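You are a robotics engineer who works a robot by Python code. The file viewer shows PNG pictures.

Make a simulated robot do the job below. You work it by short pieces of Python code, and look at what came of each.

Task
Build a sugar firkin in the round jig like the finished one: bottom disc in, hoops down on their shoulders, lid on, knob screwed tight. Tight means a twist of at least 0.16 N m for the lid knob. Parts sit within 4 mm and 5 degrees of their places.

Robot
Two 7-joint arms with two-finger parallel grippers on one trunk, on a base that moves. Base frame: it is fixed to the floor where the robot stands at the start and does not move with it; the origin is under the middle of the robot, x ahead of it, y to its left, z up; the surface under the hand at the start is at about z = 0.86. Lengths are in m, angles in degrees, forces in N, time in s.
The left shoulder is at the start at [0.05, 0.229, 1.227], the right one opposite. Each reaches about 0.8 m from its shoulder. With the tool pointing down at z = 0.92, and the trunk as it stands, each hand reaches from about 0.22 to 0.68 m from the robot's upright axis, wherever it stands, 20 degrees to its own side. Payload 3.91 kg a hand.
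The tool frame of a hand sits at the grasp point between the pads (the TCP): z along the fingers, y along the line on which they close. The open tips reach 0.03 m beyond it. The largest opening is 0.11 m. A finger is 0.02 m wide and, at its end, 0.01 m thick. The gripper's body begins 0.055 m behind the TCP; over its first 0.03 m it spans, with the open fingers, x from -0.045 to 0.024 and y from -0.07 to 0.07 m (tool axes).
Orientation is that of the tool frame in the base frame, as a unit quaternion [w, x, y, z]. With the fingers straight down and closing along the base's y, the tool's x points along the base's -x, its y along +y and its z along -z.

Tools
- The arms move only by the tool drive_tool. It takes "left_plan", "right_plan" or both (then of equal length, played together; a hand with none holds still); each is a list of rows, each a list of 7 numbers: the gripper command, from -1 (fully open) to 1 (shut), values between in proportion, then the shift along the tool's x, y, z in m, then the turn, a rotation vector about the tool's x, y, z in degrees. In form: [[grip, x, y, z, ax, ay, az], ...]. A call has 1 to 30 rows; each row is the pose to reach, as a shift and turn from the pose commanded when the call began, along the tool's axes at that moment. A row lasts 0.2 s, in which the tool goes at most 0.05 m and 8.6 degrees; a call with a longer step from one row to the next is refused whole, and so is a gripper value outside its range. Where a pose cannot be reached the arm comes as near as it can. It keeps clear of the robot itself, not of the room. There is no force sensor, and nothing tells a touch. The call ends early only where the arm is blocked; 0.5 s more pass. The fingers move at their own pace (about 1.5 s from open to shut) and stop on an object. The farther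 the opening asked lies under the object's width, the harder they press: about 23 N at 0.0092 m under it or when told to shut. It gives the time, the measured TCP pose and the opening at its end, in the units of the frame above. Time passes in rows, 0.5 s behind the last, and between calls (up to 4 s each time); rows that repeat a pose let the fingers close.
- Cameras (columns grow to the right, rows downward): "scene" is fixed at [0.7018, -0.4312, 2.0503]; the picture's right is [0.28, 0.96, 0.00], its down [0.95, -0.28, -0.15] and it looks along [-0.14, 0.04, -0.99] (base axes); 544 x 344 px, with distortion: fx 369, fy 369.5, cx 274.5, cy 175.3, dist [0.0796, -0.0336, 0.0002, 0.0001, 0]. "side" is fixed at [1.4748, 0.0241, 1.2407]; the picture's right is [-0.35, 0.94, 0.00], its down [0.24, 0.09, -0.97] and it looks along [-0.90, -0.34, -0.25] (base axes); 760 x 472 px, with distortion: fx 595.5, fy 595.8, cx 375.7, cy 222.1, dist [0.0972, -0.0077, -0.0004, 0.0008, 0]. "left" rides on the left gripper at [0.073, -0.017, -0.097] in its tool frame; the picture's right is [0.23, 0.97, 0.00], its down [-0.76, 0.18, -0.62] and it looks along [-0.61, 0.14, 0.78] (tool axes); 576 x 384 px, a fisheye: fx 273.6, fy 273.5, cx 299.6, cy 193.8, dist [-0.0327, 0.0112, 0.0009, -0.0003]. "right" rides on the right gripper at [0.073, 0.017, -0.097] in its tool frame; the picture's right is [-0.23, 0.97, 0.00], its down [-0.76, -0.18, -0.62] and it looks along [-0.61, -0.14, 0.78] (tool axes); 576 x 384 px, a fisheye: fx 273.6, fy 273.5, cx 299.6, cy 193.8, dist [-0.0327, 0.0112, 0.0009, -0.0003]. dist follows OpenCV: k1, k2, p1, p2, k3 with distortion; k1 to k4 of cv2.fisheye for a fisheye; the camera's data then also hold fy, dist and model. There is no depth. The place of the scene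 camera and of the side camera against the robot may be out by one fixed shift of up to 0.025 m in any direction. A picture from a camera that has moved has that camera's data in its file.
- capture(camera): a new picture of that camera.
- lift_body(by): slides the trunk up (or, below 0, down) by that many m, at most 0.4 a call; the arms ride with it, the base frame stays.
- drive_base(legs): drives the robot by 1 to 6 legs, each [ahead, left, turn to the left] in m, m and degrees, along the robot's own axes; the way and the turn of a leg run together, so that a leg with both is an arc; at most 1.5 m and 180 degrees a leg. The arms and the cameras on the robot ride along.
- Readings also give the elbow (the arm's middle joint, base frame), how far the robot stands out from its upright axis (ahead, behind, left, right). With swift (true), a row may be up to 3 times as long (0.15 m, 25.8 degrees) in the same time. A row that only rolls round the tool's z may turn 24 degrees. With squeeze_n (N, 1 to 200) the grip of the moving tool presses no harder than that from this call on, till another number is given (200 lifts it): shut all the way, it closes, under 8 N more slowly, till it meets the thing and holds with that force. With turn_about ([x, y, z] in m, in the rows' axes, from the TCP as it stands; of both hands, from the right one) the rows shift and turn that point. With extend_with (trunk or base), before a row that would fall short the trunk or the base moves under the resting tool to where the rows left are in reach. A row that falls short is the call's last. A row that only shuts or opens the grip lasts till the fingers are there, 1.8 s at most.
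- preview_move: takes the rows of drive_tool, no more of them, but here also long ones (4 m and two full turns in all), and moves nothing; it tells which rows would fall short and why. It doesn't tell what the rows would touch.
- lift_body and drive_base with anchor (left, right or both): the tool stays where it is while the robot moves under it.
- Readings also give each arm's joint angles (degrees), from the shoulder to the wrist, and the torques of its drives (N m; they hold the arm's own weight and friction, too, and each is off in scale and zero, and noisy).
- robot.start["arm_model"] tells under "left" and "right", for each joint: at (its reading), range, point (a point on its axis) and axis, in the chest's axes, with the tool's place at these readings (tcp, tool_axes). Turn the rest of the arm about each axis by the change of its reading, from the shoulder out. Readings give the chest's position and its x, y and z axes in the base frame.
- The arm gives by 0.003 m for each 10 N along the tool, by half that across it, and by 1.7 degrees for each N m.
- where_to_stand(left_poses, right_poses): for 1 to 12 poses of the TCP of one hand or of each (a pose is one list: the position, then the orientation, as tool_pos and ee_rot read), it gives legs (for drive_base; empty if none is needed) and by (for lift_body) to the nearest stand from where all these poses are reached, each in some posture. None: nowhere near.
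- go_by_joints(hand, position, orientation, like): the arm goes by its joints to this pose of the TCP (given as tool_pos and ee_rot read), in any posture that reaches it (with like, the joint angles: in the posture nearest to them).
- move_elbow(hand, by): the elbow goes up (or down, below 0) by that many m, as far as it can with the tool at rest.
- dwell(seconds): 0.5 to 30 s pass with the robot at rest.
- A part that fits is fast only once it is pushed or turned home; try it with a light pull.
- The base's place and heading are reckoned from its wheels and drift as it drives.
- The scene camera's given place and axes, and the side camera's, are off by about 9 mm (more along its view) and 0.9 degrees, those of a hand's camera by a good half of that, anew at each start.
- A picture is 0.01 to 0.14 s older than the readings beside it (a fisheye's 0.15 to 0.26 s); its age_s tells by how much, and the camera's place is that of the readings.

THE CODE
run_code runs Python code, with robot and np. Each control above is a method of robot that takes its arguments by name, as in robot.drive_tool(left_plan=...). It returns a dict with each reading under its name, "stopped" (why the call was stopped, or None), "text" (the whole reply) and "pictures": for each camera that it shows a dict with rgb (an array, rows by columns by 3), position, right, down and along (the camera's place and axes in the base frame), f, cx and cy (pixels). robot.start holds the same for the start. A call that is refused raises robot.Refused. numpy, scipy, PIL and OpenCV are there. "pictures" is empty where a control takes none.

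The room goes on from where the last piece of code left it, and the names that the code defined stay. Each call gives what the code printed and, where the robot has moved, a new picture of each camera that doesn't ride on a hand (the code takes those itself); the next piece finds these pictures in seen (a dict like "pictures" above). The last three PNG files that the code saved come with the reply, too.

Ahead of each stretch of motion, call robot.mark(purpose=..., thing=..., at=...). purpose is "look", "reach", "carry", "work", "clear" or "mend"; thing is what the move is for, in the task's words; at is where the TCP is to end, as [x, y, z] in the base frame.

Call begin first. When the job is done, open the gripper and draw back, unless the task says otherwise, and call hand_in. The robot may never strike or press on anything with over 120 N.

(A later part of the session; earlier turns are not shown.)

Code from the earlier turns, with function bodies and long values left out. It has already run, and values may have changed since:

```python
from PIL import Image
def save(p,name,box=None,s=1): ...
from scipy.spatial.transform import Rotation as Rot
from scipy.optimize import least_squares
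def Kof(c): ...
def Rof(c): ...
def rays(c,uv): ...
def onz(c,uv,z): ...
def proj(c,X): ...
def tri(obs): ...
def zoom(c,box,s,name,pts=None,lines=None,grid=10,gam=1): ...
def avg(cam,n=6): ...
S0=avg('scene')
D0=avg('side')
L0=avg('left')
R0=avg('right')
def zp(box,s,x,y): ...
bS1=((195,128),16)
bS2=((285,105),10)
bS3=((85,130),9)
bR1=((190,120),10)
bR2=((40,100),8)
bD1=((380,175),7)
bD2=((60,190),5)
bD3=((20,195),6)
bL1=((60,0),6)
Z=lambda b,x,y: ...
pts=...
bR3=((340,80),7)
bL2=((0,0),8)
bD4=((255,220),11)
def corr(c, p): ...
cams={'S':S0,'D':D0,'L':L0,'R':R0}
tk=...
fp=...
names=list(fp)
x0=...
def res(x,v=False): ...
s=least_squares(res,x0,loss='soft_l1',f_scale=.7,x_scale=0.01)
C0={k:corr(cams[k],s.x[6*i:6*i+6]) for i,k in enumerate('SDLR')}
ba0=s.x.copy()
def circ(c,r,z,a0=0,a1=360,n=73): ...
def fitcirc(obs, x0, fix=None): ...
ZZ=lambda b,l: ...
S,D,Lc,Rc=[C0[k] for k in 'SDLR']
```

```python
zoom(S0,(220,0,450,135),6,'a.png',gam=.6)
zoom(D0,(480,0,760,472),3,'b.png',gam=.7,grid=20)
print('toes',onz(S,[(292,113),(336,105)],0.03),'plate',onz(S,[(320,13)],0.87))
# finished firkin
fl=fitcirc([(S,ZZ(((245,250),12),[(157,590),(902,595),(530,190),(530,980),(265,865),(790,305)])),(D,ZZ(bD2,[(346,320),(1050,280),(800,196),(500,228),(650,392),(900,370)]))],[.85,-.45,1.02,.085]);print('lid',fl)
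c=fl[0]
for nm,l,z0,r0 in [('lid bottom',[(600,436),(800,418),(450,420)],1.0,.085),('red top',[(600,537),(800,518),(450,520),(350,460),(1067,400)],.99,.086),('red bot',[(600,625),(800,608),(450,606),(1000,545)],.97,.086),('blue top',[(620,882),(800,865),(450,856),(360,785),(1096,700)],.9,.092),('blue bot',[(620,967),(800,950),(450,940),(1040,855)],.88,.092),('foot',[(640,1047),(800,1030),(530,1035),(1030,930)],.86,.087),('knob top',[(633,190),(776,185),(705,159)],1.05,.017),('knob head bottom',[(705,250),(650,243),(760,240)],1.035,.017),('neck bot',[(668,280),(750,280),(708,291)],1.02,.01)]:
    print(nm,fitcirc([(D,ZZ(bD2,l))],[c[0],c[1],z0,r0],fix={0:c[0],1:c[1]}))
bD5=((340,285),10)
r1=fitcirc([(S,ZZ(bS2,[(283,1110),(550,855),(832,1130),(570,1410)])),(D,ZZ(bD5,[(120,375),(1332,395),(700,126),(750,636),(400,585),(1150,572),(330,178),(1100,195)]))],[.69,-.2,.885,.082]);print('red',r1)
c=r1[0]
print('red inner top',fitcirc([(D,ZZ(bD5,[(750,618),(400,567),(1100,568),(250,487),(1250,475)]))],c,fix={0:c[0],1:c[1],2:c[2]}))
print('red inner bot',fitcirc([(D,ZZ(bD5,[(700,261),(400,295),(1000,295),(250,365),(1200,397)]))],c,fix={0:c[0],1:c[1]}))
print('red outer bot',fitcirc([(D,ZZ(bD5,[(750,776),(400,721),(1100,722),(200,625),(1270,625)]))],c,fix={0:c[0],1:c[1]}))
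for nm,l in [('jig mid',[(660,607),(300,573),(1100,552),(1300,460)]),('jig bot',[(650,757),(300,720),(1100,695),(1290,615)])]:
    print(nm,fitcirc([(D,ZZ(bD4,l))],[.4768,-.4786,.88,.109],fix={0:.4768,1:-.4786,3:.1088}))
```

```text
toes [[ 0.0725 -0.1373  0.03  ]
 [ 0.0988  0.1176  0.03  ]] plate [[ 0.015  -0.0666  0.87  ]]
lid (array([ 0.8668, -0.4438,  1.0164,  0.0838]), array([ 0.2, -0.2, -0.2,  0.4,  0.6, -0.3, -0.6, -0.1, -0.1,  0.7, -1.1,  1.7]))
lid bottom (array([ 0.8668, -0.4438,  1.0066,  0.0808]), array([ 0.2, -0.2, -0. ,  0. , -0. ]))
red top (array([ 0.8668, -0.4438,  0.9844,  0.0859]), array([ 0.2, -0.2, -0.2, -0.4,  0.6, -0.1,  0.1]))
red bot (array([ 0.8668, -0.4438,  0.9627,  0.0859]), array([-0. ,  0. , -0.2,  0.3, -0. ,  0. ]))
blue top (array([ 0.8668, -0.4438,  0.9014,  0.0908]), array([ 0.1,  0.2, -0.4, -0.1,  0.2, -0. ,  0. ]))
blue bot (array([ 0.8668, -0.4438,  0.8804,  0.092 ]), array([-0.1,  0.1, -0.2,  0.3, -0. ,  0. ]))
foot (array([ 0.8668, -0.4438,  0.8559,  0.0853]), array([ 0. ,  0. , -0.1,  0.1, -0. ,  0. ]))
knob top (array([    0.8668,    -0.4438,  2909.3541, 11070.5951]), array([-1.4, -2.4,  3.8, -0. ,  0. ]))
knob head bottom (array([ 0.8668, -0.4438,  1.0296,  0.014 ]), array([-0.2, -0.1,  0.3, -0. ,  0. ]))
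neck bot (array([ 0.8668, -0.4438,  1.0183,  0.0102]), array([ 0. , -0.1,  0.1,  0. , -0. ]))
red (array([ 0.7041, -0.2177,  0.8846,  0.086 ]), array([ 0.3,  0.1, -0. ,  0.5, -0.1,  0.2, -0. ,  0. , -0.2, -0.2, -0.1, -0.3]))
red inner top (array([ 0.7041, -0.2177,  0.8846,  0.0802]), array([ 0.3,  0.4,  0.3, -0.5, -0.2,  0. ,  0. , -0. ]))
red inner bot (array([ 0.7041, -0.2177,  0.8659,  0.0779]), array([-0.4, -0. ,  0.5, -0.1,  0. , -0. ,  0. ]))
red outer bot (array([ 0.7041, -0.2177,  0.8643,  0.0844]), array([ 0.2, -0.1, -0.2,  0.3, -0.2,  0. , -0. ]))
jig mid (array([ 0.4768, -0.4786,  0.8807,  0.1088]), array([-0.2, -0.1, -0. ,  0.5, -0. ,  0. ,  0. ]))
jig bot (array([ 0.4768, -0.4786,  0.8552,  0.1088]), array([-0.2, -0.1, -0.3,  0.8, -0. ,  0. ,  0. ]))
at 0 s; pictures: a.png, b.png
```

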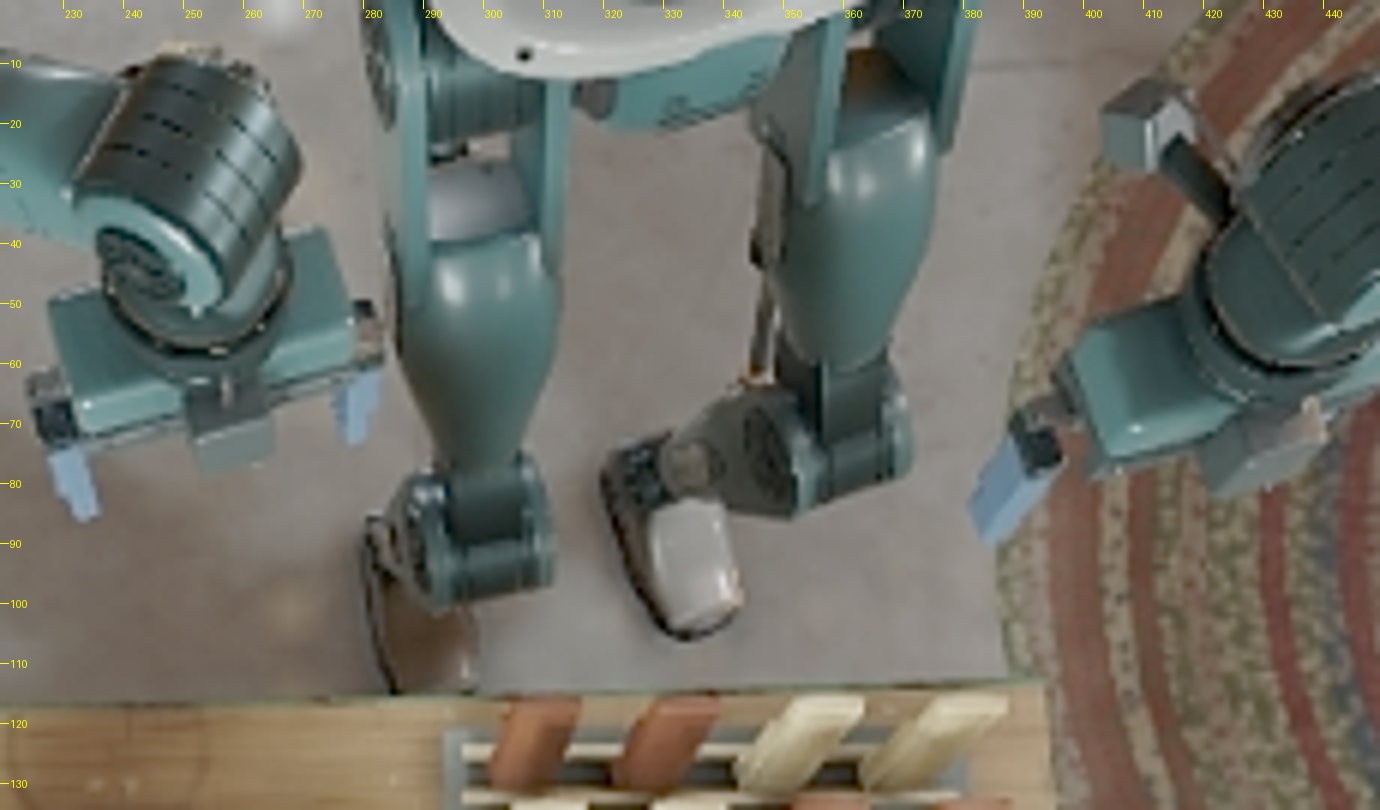

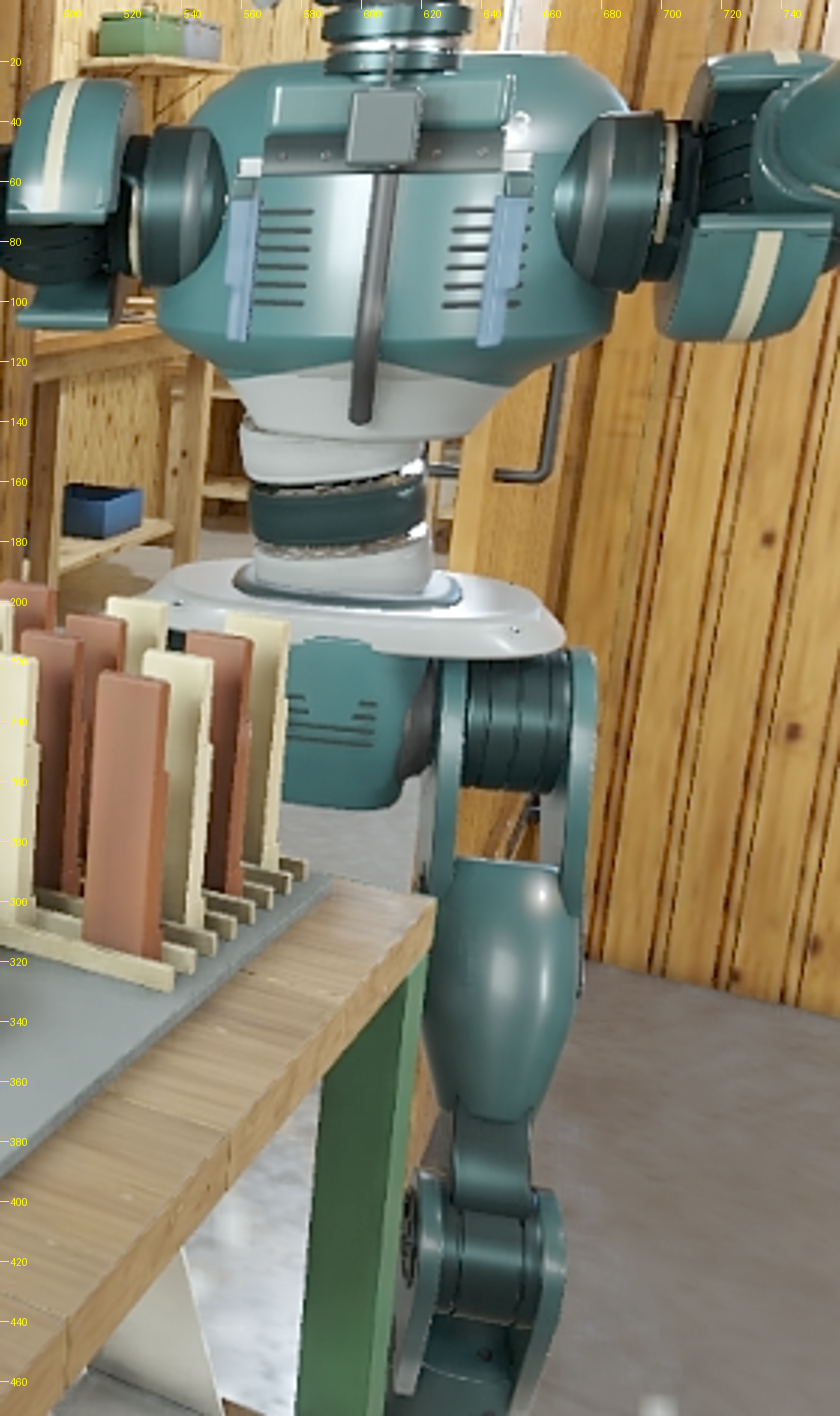

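```python
AM=robot.start['arm_model']
def fk(h,q):
    m=AM[h];R=np.eye(3);t=np.zeros(3);pts=[]
    for i in range(7):
        a=np.array(m['axis'][i]);a=a/np.linalg.norm(a);p=np.array(m['point'][i])
        pts.append(R@p+t)
        Ri=Rot.from_rotvec(a*np.radians(q[i]-m['at'][i])).as_matrix()
        t=t+R@(p-Ri@p);R=R@Ri
    return R@np.array(m['tcp'])+t,R@np.array(m['tool_axes']).T,np.array(pts)
def ik(h,p,Rm,q0,w=0.0003):
    rg=np.array(AM[h]['range'])
    q0=np.clip(q0,rg[:,0]+3,rg[:,1]-3)
    def f(q):
        a,b,_=fk(h,q);return np.r_[a-p,0.2*Rot.from_matrix(b@Rm.T).as_rotvec(),w*np.radians(q-q0)]
    s=least_squares(f,q0,bounds=(rg[:,0]+2,rg[:,1]-2),x_scale=50);return s.x,np.linalg.norm(s.fun[:6])
def ori(psi,tilt=0):
    # tool x (camera side) toward heading psi; tilt>0: fingers swing toward +x side (camera on top)
    x=np.array([np.cos(np.radians(psi)),np.sin(np.radians(psi)),0]);z=np.array([0,0,-1.]);y=np.cross(z,x)
    return np.c_[x,y,z]@Rot.from_euler('y',tilt,degrees=True).as_matrix()
st=np.array([-0.40,-0.06])
def tst(h,nm,p,Rm,q0):
    pc=np.array([p[0]-st[0],p[1]-st[1],p[2]-1.2265]);q,e=ik(h,pc,Rm,q0);el=fk(h,q)[2][3]
    print(h,nm,np.round(q),'err %.4f'%e,'elbow',np.round(el+[st[0],st[1],1.2265],2));return q
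ql=np.array([70,30,-60,80,-70,80,0.]);qr=np.array([70,30,-60,80,-70,80,0.])
tst('left','disc',[-.01,-.32+.085,.93],ori(270,28),ql)
tst('right','disc',[-.01,-.32-.085,.93],ori(90,28),qr)
tst('left','disc@jig',[0,.085,.93],ori(270,28),ql)
tst('right','disc@jig',[0,-.085,.93],ori(90,28),qr)
tst('left','blue',[0,-.354+.11,.895],ori(270,35),ql)
tst('right','blue',[0,-.354-.11,.895],ori(90,35),qr)
tst('left','blue hi',[0,.11,1.08],ori(270,35),ql)
tst('right','blue hi',[0,-.11,1.08],ori(90,35),qr)
for p in [(-.137,.216),(-.137,.42),(.025,.42),(-.03,.216)]:
    tst('left','rack',[*p,1.01],ori(270),ql);tst('left','rack hi',[*p,1.18],ori(270),ql)
for k in range(-6,8):
    a=180+k*360/14
    for z in (1.03,1.19): tst('left','slot %d'%k,[.075*np.cos(np.radians(a)),.075*np.sin(np.radians(a)),z],ori(a+90),ql+[0,0,0,0,0,0,k*20])
tst('right','lid',[.21,-.308,.927],ori(180),qr-[0,0,0,0,0,0,90])
tst('left','red',[.07,.31,.905],ori(270),ql)
tst('right','red',[.153,.31-.1,.895],ori(90,35),qr)
tst('left','red',[.153,.31+.1,.895],ori(270,35),ql)
```

```text
left disc [  66.    0.  -86.   84. -110.   63.   -8.] err 0.0000 elbow [-0.07  0.15  1.1 ]
right disc [ 49.  78. -67. 101. -73.  66. -77.] err 0.0000 elbow [-0.28 -0.59  1.18]
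left disc@jig [ 54.  54. -71. 112. -95.  65. -39.] err 0.0000 elbow [-0.19  0.41  1.12]
right disc@jig [  59.   35.  -77.  108. -105.   66.  -22.] err 0.0000 elbow [-0.12 -0.45  1.09]
left blue [  60.    1.  -86.   79. -111.   54.  -15.] err 0.0000 elbow [-0.08  0.15  1.07]
right blue [ 41.  75. -62.  83. -62.  70. -97.] err 0.0000 elbow [-0.28 -0.58  1.16]
left blue hi [ 62.  61. -54. 117. -76.  78. -38.] err 0.0000 elbow [-0.2   0.43  1.16]
right blue hi [ 68.  41. -62. 116. -88.  76. -20.] err 0.0000 elbow [-0.12 -0.48  1.14]
left rack [  93.   81. -100.  142.  -93.   86.  -29.] err 0.0122 elbow [-0.28  0.47  1.23]
left rack hi [ 94.  75. -57. 137. -61. 113. -21.] err 0.0000 elbow [-0.25  0.46  1.24]
left rack [ 64. 110. -76. 122. -88.  77. -77.] err 0.0000 elbow [-0.43  0.47  1.27]
left rack hi [ 79. 104. -53. 116. -75. 113. -75.] err 0.0000 elbow [-0.41  0.47  1.25]
left rack [ 67.  78. -67.  92. -95.  90. -77.] err 0.0000 elbow [-0.27  0.47  1.2 ]
left rack hi [102.  74. -79.  86. -88. 113. -77.] err 0.0000 elbow [-0.25  0.46  1.25]
left rack [ 67.  67. -70. 123. -97.  94. -36.] err 0.0000 elbow [-0.22  0.45  1.18]
left rack hi [ 95.  63. -67. 117. -75. 113. -33.] err 0.0000 elbow [-0.19  0.44  1.25]
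left slot -6 [  94.   29.  -96.   99.  -90.   85. -170.] err 0.0187 elbow [-0.07  0.3   1.24]
left slot -6 [  95.   24.  -68.   92.  -86.  113. -170.] err 0.0216 elbow [-0.06  0.28  1.26]
left slot -5 [  81.   34.  -80.  103.  -96.   97. -151.] err 0.0000 elbow [-0.09  0.33  1.19]
left slot -5 [  96.   30.  -69.   96.  -82.  113. -150.] err 0.0000 elbow [-0.07  0.31  1.26]
left slot -4 [  79.   39.  -78.  111.  -96.   98. -122.] err 0.0000 elbow [-0.1   0.35  1.18]
left slot -4 [  95.   34.  -68.  104.  -79.  113. -121.] err 0.0000 elbow [-0.09  0.33  1.26]
left slot -3 [ 78.  41. -77. 118. -96.  98. -91.] err 0.0000 elbow [-0.11  0.36  1.18]
left slot -3 [ 95.  36. -67. 111. -76. 113. -89.] err 0.0000 elbow [-0.09  0.34  1.26]
left slot -2 [ 77.  39. -78. 124. -96.  99. -59.] err 0.0000 elbow [-0.1   0.35  1.18]
left slot -2 [ 95.  35. -65. 116. -73. 113. -56.] err 0.0000 elbow [-0.09  0.33  1.26]
left slot -1 [ 78.  35. -79. 126. -96.  99. -26.] err 0.0000 elbow [-0.09  0.33  1.17]
left slot -1 [ 95.  30. -64. 118. -72. 112. -23.] err 0.0000 elbow [-0.07  0.31  1.26]
left slot 0 [ 79.  28. -81. 124. -96.  99.   4.] err 0.0000 elbow [-0.07  0.3   1.18]
left slot 0 [ 97.  24. -67. 116. -72. 110.   6.] err 0.0000 elbow [-0.06  0.28  1.27]
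left slot 1 [ 80.  22. -82. 118. -96.  98.  31.] err 0.0000 elbow [-0.06  0.27  1.18]
left slot 1 [ 99.  19. -69. 111. -73. 109.  32.] err 0.0000 elbow [-0.05  0.25  1.28]
left slot 2 [ 82.  17. -83. 111. -96.  97.  55.] err 0.0000 elbow [-0.05  0.24  1.18]
left slot 2 [ 99.  14. -71. 104. -76. 108.  55.] err 0.0000 elbow [-0.05  0.23  1.28]
left slot 3 [ 83.  14. -83. 103. -96.  96.  75.] err 0.0000 elbow [-0.05  0.22  1.19]
left slot 3 [100.  11. -73.  96. -78. 108.  75.] err 0.0000 elbow [-0.05  0.21  1.28]
left slot 4 [ 83.  13. -83.  96. -96.  96.  95.] err 0.0000 elbow [-0.05  0.22  1.19]
left slot 4 [100.  10. -74.  88. -80. 108.  94.] err 0.0000 elbow [-0.05  0.2   1.28]
left slot 5 [ 83.  14. -83.  91. -96.  96. 114.] err 0.0000 elbow [-0.05  0.23  1.19]
left slot 5 [100.  11. -75.  83. -82. 108. 113.] err 0.0000 elbow [-0.05  0.21  1.28]
left slot 6 [ 83.  17. -82.  89. -97.  96. 135.] err 0.0000 elbow [-0.05  0.24  1.19]
left slot 6 [ 99.  14. -75.  81. -83. 109. 134.] err 0.0000 elbow [-0.05  0.23  1.28]
left slot 7 [ 82.  22. -81.  91. -97.  96. 157.] err 0.0000 elbow [-0.06  0.27  1.19]
left slot 7 [ 99.  19. -74.  83. -84. 110. 157.] err 0.0000 elbow [-0.05  0.25  1.28]
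right lid [  77.   26.  -85.   49.  -99.   82. -157.] err 0.0000 elbow [-0.07 -0.41  1.16]
left red [  64.   61.  -78.   89. -102.   79.  -62.] err 0.0000 elbow [-0.2   0.43  1.16]
right red [ 69. -21. -90.  30. -81.  43. -49.] err 0.0495 elbow [-0.09 -0.16  1.12]
left red [  69.   37.  -66.    8.  -74.   90. -124.] err 0.0191 elbow [-0.1   0.34  1.14]
at 0 s; pictures: none, as the robot has not moved
```

```python
def q2R(q): return Rot.from_quat([q[1],q[2],q[3],q[0]]).as_matrix()
def R2q(R):
    x,y,z,w=Rot.from_matrix(R).as_quat();return [w,x,y,z]
def tips(p,R,w):
    ls=[]
    for sg in(-1,1):
        y=sg*w/2
        ls.append(np.array([[.01,y,-.03],[.01,y,.03],[-.01,y,.03],[-.01,y,-.03]])@R.T+p)
        ls.append(np.array([[.01,y,.03],[.01,y+sg*.01,.03],[.01,y+sg*.01,.01]])@R.T+p)
    return ls
st0=robot.start
pl,Rl=np.array(st0['left_tool_pos']),q2R(st0['left_ee_rot']);pr,Rr=np.array(st0['right_tool_pos']),q2R(st0['right_ee_rot'])
def dens(l,n=8): return np.concatenate([np.linspace(a,b,n) for a,b in zip(l[:-1],l[1:])])
def mont(ims,name,cols=2):
    w=max(i.width for i in ims);h=max(i.height for i in ims);rows=(len(ims)+cols-1)//cols
    M=Image.new('RGB',(w*cols,h*rows))
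    for k,i in enumerate(ims): M.paste(i,((k%cols)*w,(k//cols)*h))
    M.save(name)
tl=tips(pl,Rl,.11);tr=tips(pr,Rr,.11)
mont([zoom(Lc,(140,95,210,165),10,None,lines=[proj(Lc,dens(l)) for l in tl],gam=.7),zoom(Lc,(375,140,445,210),10,None,lines=[proj(Lc,dens(l)) for l in tl],gam=.7),
zoom(Rc,(155,150,225,220),10,None,lines=[proj(Rc,dens(l)) for l in tr],gam=.7),zoom(Rc,(375,110,445,180),10,None,lines=[proj(Rc,dens(l)) for l in tr],gam=.7)],'a.png')
mont([zoom(D,(545,45,665,125),12,None,lines=[proj(D,dens(l)) for l in tl]),zoom(D,(345,45,465,125),12,None,lines=[proj(D,dens(l)) for l in tr])],'b.png',1)
mont([zoom(S,(220,50,295,100),16,None,lines=[proj(S,dens(l)) for l in tr],gam=.7),zoom(S,(370,50,445,100),16,None,lines=[proj(S,dens(l)) for l in tl],gam=.7)],'c.png',1)
```

```text
at 0 s; pictures: a.png, b.png, c.png
```

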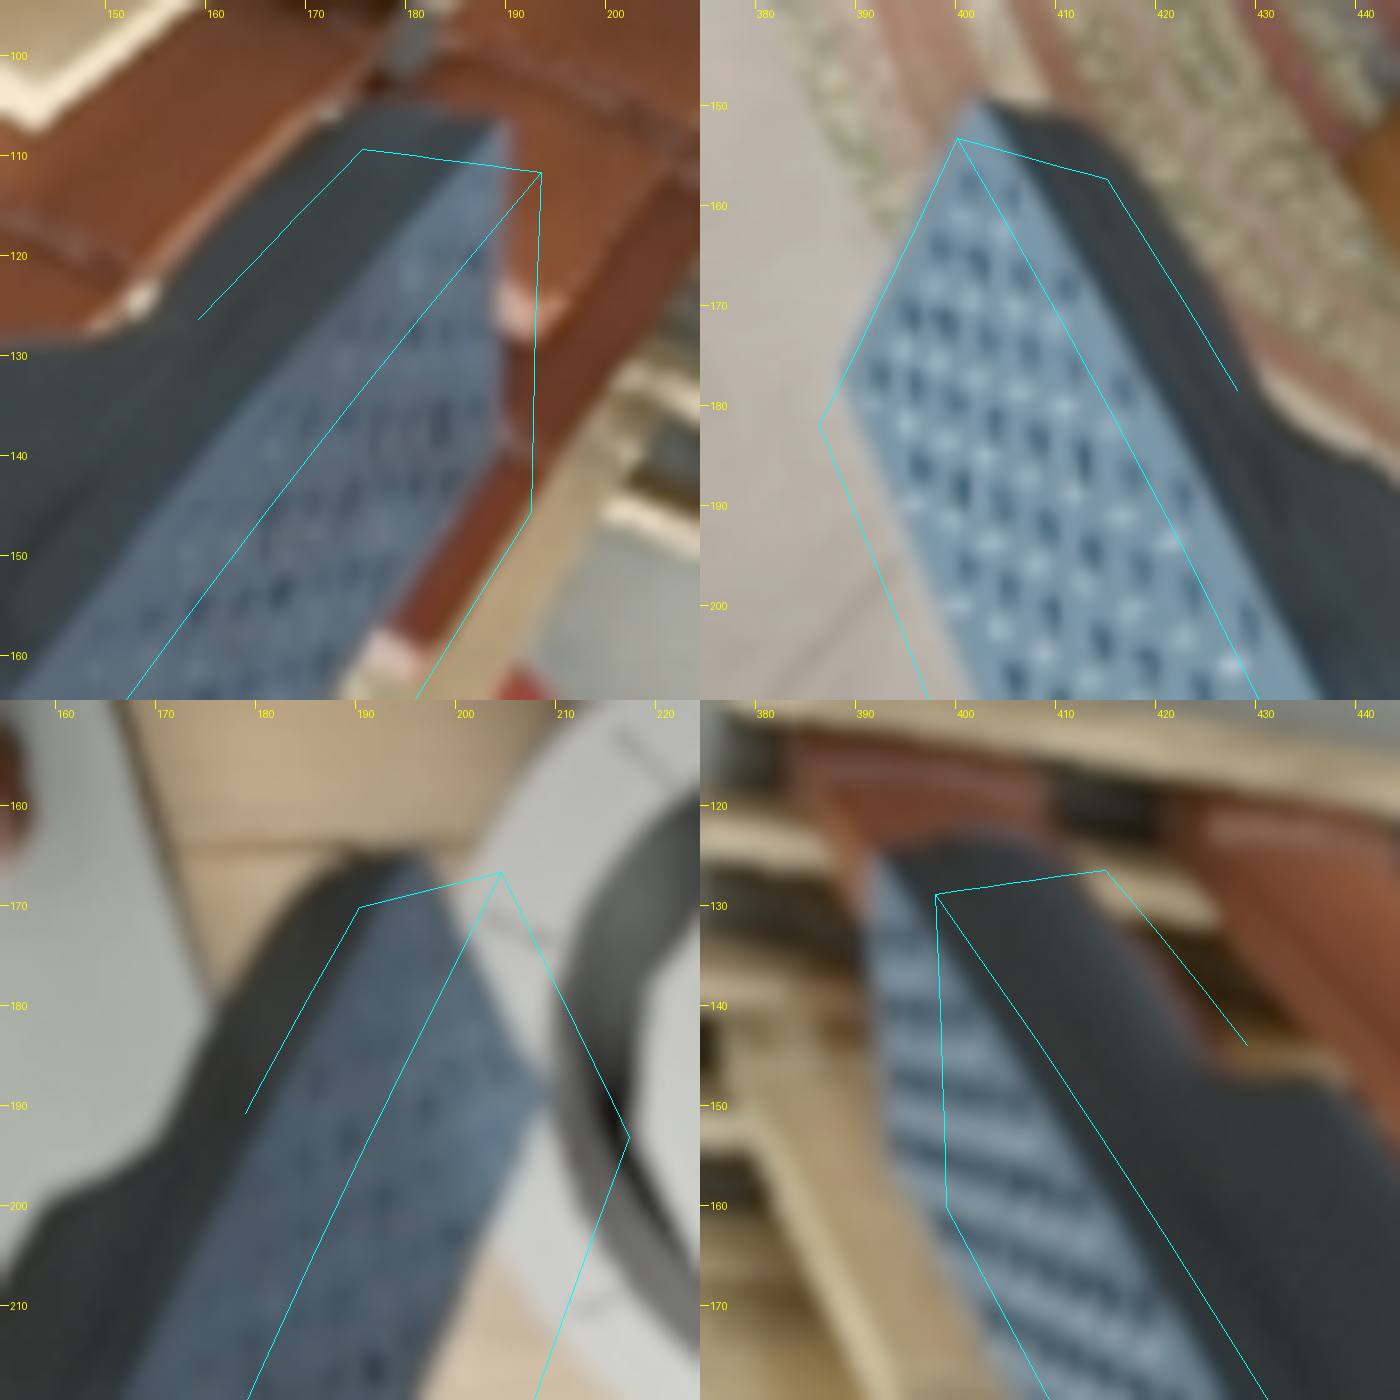

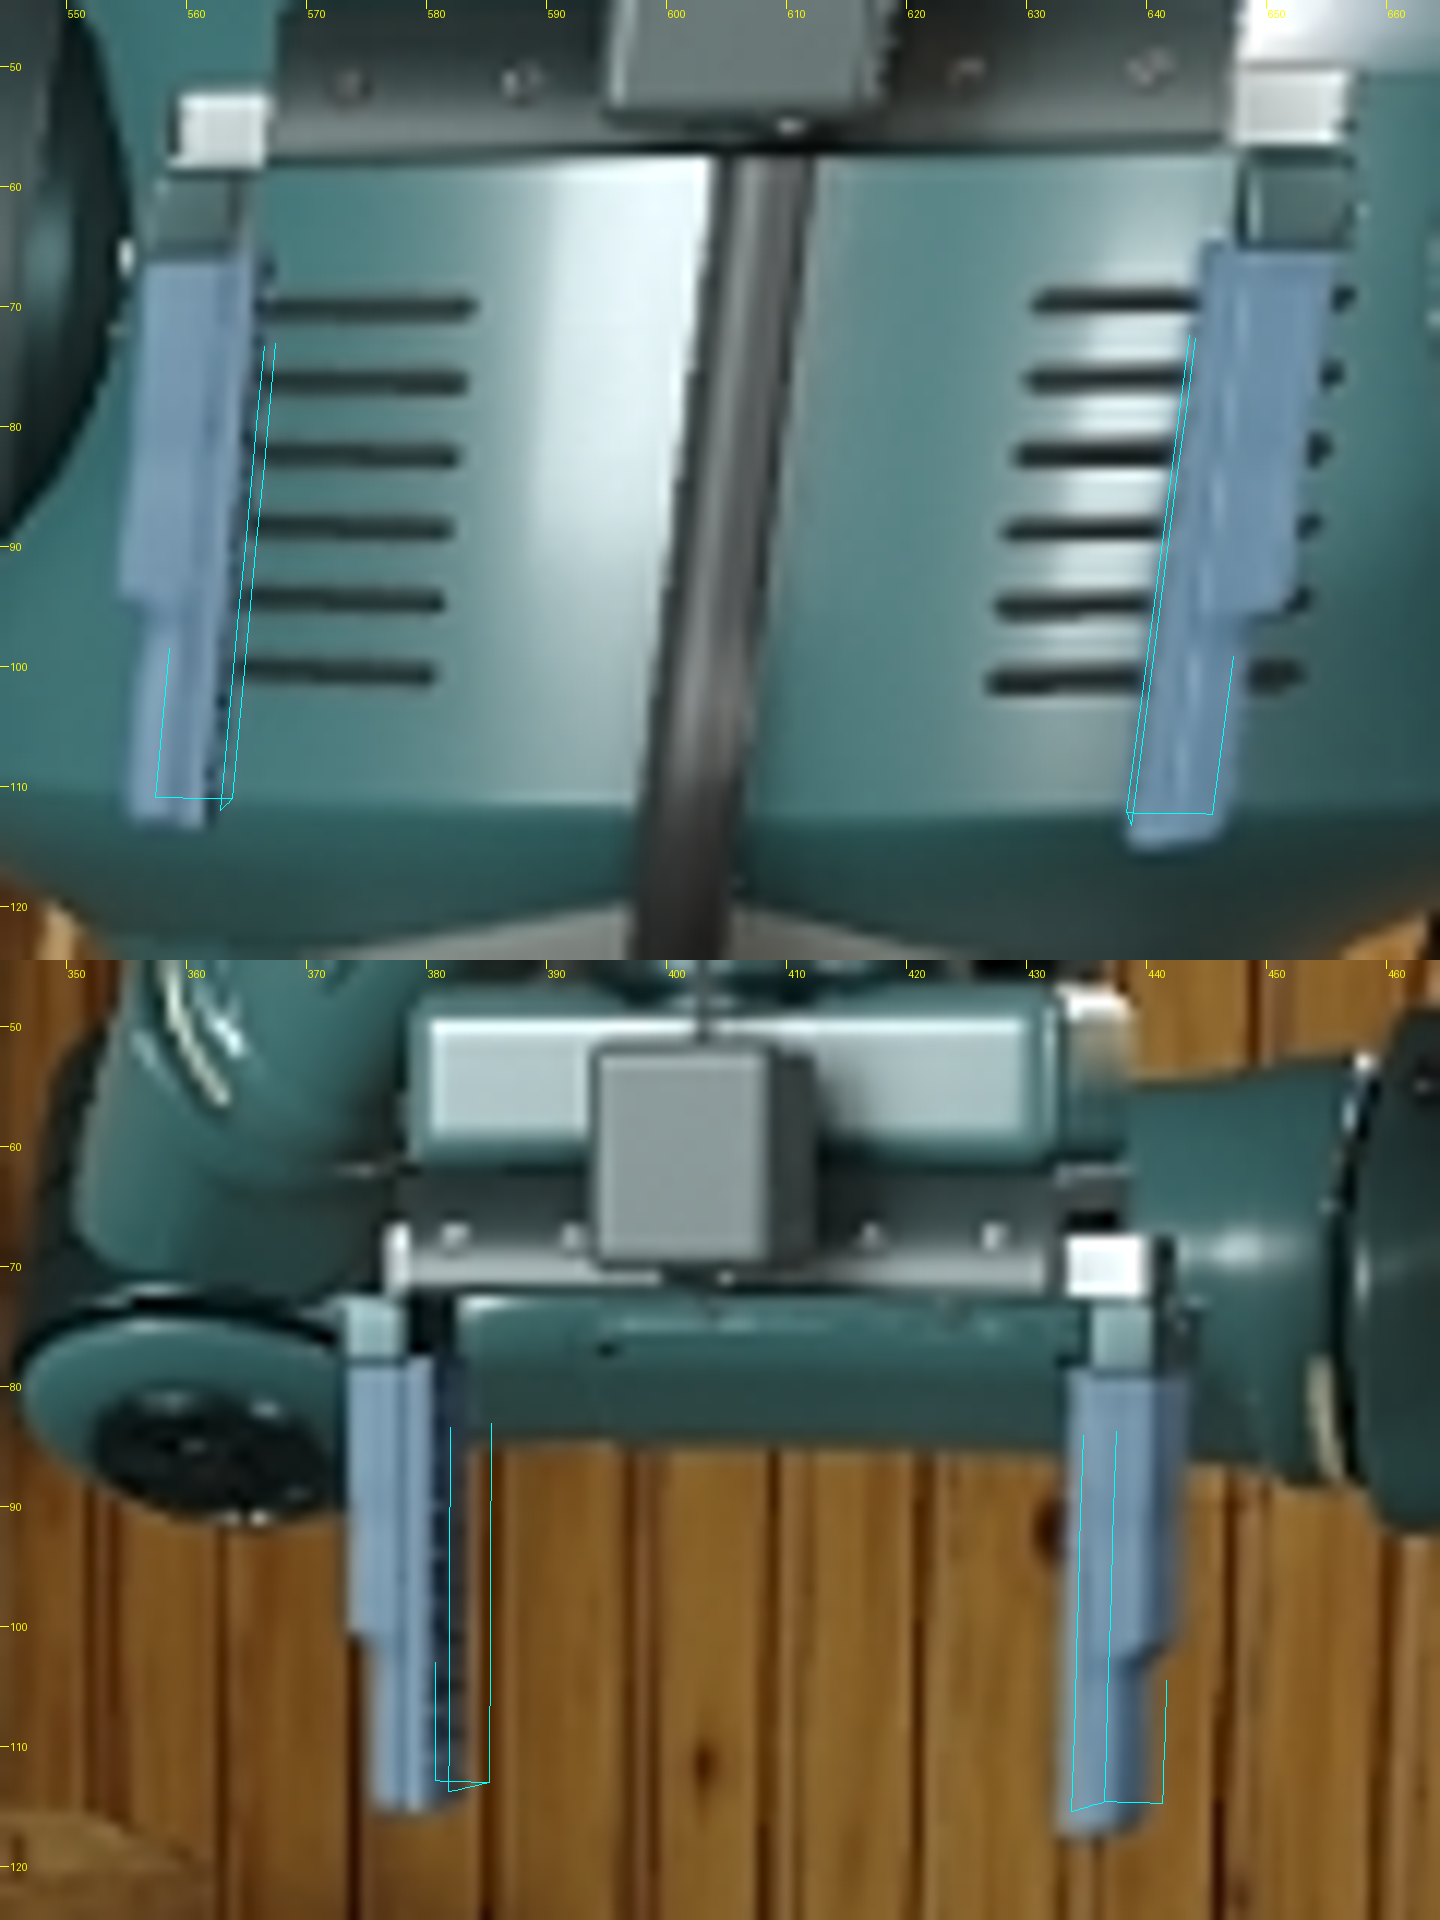

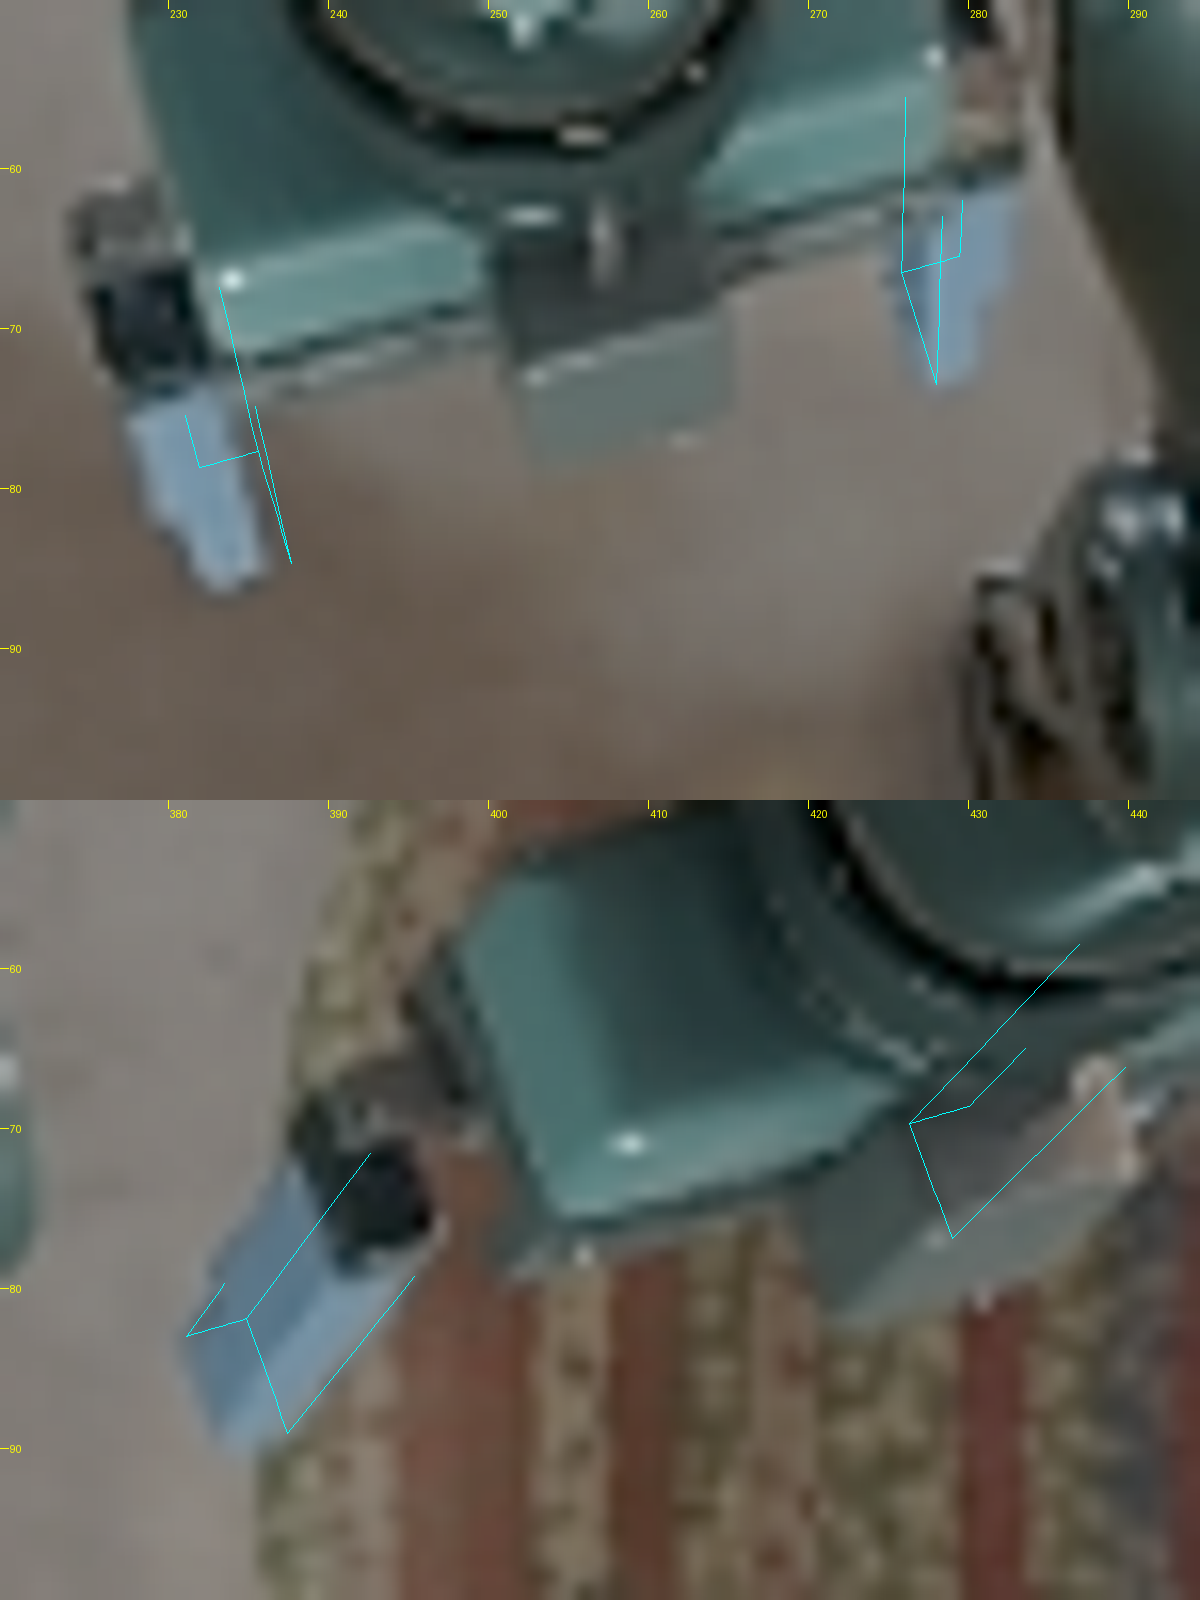

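```python
fp['st11']=fp['st11'][:3];tk['D'][1].pop(2);tk['D'][1].pop(8)
fo=[('L','l',(1,-1),zp((140,95),10,507,122)),('L','l',(-1,-1),zp((140,95),10,502,455)),('L','l',(1,1),zp((375,140),10,278,97)),('L','l',(-1,1),zp((375,140),10,138,385)),
('R','r',(1,-1),zp((155,150),10,415,148)),('R','r',(-1,-1),zp((155,150),10,548,392)),('R','r',(1,1),zp((375,110),10,173,150)),('R','r',(-1,1),zp((375,110),10,188,460)),
('D','l',(-1,-1),zp((545,45),12,205,828)),('D','l',(-1,1),zp((545,45),12,1128,848)),('D','r',(-1,-1),zp((345,45),12,428,852)),('D','r',(-1,1),zp((345,45),12,1058,878)),
('S','r',(-1,-1),zp((220,50),16,265,575)),('S','r',(-1,1),zp((220,50),16,925,392)),('S','l',(-1,-1),zp((370,50),16,252,650))]
fe=[('L','l',(1,-1),zp((140,95),10,5,695)),('L','l',(-1,-1),zp((140,95),10,330,697)),('L','l',(1,1),zp((375,140),10,622,697)),('L','l',(-1,1),zp((375,140),10,275,697)),
('R','r',(1,-1),zp((155,150),10,125,697)),('R','r',(-1,-1),zp((155,150),10,418,697)),('R','r',(1,1),zp((375,110),10,528,697)),('R','r',(-1,1),zp((375,110),10,305,697))]
HP={'l':(pl,Rl),'r':(pr,Rr)}
def dline(pp,u):
    d=np.linalg.norm(pp-u,axis=1);i=min(max(d.argmin(),1),len(pp)-2);t=pp[i+1]-pp[i-1];t/=np.linalg.norm(t);e=u-pp[i];return t[0]*e[1]-t[1]*e[0]
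def res2(x,v=False):
    r=list(res(x[:-3],v));cc={k:corr(cams[k],x[6*i:6*i+6]) for i,k in enumerate('SDLR')};g=x[-3:]
    r+=list((g-[.01,.055,.03])/.001*.4)
    for k,h,sg,uv in fo:
        p,R=HP[h];e=proj(cc[k],p+R@(g*[*sg,1]))[0]-uv;r+=list(e)
        if v:print(k,h,sg,e)
    for k,h,sg,uv in fe:
        p,R=HP[h];e=dline(proj(cc[k],p+np.linspace(g*[*sg,1],g*[*sg,-1],60)@R.T),uv);r.append(e)
        if v:print('edge',k,h,sg,e)
    return np.array(r)
s=least_squares(res2,np.r_[ba0,.01,.055,.03],loss='soft_l1',f_scale=.7,x_scale=0.01);res2(s.x,True)
print(s.x[:24].reshape(4,6));print(s.x[24:29],np.degrees(s.x[27]),s.x[-3:])
for n,X in zip(names,s.x[29:-3].reshape(-1,3)):print(n,X)
C0={k:corr(cams[k],s.x[6*i:6*i+6]) for i,k in enumerate('SDLR')};ba1=s.x.copy()
```

```text
L 10 [-0.3282  0.8647]
D 10 [ 0.8842 -0.1034]
L st32 [-2.1416 -0.1711]
L l (1, -1) [-0.0741 -0.566 ]
L l (-1, -1) [-0.5727 -0.0423]
L l (1, 1) [ 0.0412 -0.0705]
L l (-1, 1) [ 0.3947 -0.2216]
R r (1, -1) [ 0.1876 -0.5511]
R r (-1, -1) [-0.3316  0.8372]
R r (1, 1) [-0.1563 -0.1708]
R r (-1, 1) [-0.0132 -0.2077]
D l (-1, -1) [-0.6161  0.2488]
D l (-1, 1) [ 0.5904 -0.0936]
D r (-1, -1) [-0.4591 -0.1223]
D r (-1, 1) [ 0.4385 -0.5791]
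S r (-1, -1) [-0.3091 -0.1255]
S r (-1, 1) [-0.092  -0.2561]
S l (-1, -1) [ 0.7043 -0.4036]
edge L l (1, -1) 0.3266831227822583
edge L l (-1, -1) 0.2587453277647982
edge L l (1, 1) -0.5105352324068614
edge L l (-1, 1) -0.15955299034518783
edge R r (1, -1) -0.017211924302928006
edge R r (-1, -1) 0.5775033819169181
edge R r (1, 1) -0.4714270380949799
edge R r (-1, 1) 0.6604342442963631
[[-0.0107 -0.0124 -0.0057  0.0046  0.01    0.0017]
 [ 0.0039 -0.0074  0.0214 -0.0051 -0.0071 -0.0027]
 [ 0.0001  0.0043  0.0086 -0.0056 -0.0009  0.0033]
 [ 0.0044  0.001  -0.0049  0.0031 -0.0003 -0.0088]]
[ 0.477  -0.474   0.9055  1.3098  0.0966] 75.04534280819303 [0.0098 0.0564 0.0303]
matR_nl [ 0.2586 -0.8981  0.8683]
matR_nr [ 0.3183 -0.616   0.8683]
matR_fl [ 0.6666 -0.9869  0.8683]
matR_fr [ 0.7275 -0.7033  0.8683]
matL_fl [ 0.7578 -0.3814  0.8683]
matL_nl [ 0.3566 -0.2621  0.8683]
matL_nr [0.4377 0.0131 0.8684]
knob [ 0.3712 -0.6579  0.8965]
stud [ 0.6    -0.8249  0.9134]
st00 [ 0.4015 -0.232   1.0182]
st01 [ 0.4205 -0.1663  1.0183]
st02 [ 0.4402 -0.1015  1.0182]
st03 [ 0.4588 -0.0358  1.0182]
st10 [ 0.4504 -0.2457  1.0183]
st11 [ 0.47   -0.1809  1.0183]
st13 [ 0.5078 -0.0506  1.0182]
st20 [ 0.5009 -0.2614  1.0183]
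st23 [ 0.5573 -0.0659  1.0182]
st33 [ 0.6074 -0.0801  1.0182]
st32 [ 0.5902 -0.1436  1.0182]
at 0 s; pictures: none, as the robot has not moved
```

```python
th=np.radians(-14.95);R2=np.array([[np.cos(th),-np.sin(th)],[np.sin(th),np.cos(th)]])
goal=ba1[24:26]+R2@[-0.43,-0.07]
V=np.array([[np.sin(th)/th,-(1-np.cos(th))/th],[(1-np.cos(th))/th,np.sin(th)/th]]);al=np.linalg.solve(V,goal)
print(goal,al)
robot.mark(purpose='reach',thing='bottom disc',at=[*map(float,goal+R2@pr[:2]),float(pr[2])])
r=robot.drive_base(legs=[[float(al[0]),float(al[1]),-14.95]]);print(r['text']);last=r
L1=avg('left');R1=avg('right')
save(np.vstack([L1['rgb'],R1['rgb']]),'c.png',s=2)
```

```text
[ 0.0435 -0.4307] [ 0.0995 -0.4226]
time_s: 8.1
left_tool_pos: [0.4503, -0.484, 1.1912]
left_ee_rot: [0.0, 0.117, 0.993, 0.001]
left_width: 0.1099
left_joint angles: [115.6, 14.2, -93.5, 90.2, -65.2, 92.8, -104.1]
left_joint torques: [12.67, 1.05, 5.74, -2.39, 0.11, 0.06, -0.08]
left_elbow: [0.4295, -0.1839, 1.3547]
right_tool_pos: [0.2404, -0.8067, 1.1669]
right_ee_rot: [0.0, 0.116, 0.993, 0.0]
right_width: 0.11
right_joint angles: [53.0, 86.1, -22.4, 128.3, -71.8, 115.2, -135.1]
right_joint torques: [5.62, 6.6, 6.27, -0.99, 0.01, 0.04, -0.04]
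right_elbow: [0.001, -0.9304, 1.2236]
trunk travel left (down, up): [-0.447, 0.056]
robot x, y, heading: [0.0423, -0.3901, -13.1]
stands out: [0.462, 0.295, 0.342, 0.602]
chest position: [0.0449, -0.3887, 1.2261]
chest axes: [[0.9729, -0.231, 0.0], [0.231, 0.9729, 0.0], [0.0, 0.0, 1.0]]
stopped in leg 1: the robot was blocked (the scanner: something stands in the base's way); the commanded pose is now the measured one
at 8 s; pictures: scene, side, c.png
```

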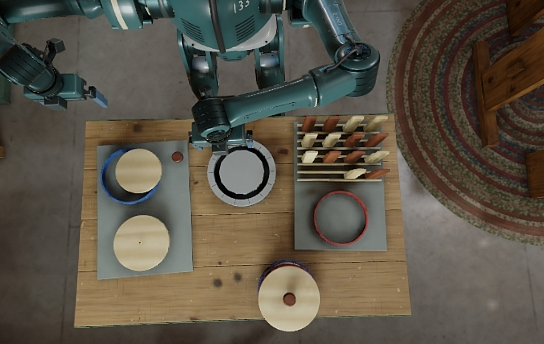

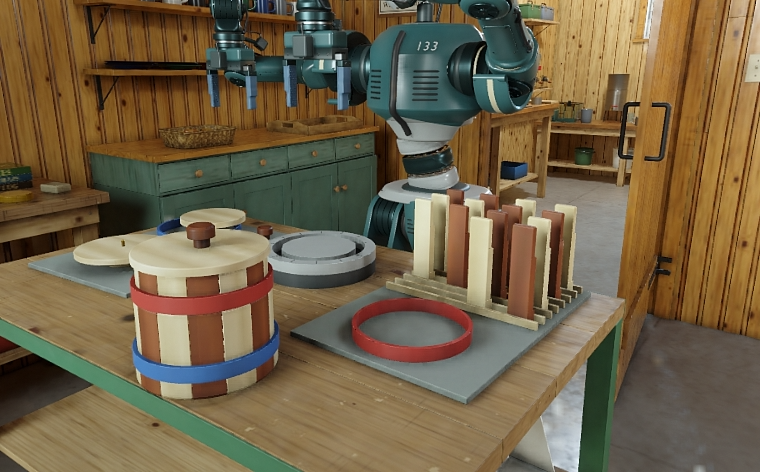

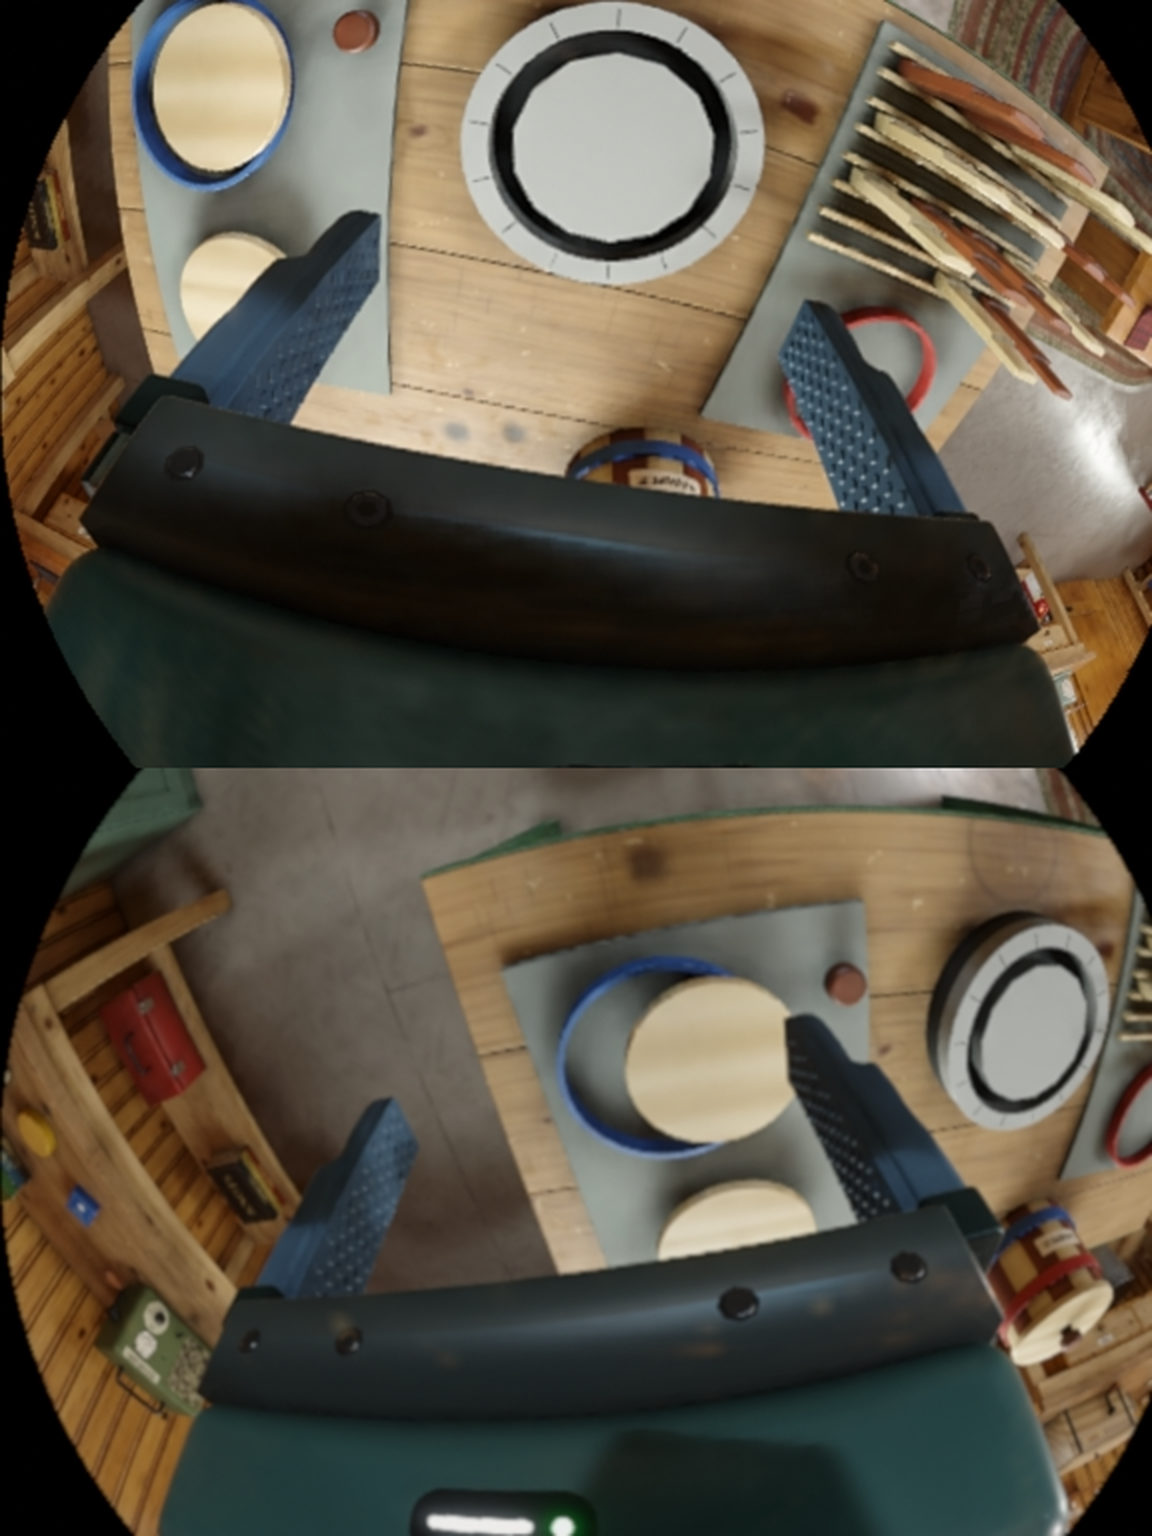

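```python
a=zoom(R1,(480,205,570,305),9,None,grid=0).rotate(200);b=zoom(L1,(275,205,370,255),9,None,grid=0).rotate(180)
mont([a,b],'a.png')
zoom(L1,(220,0,395,150),9,'b.png')
zoom(R1,(240,55,576,215),5,'c.png')
```

```text
at 8 s; pictures: a.png, b.png, c.png
```

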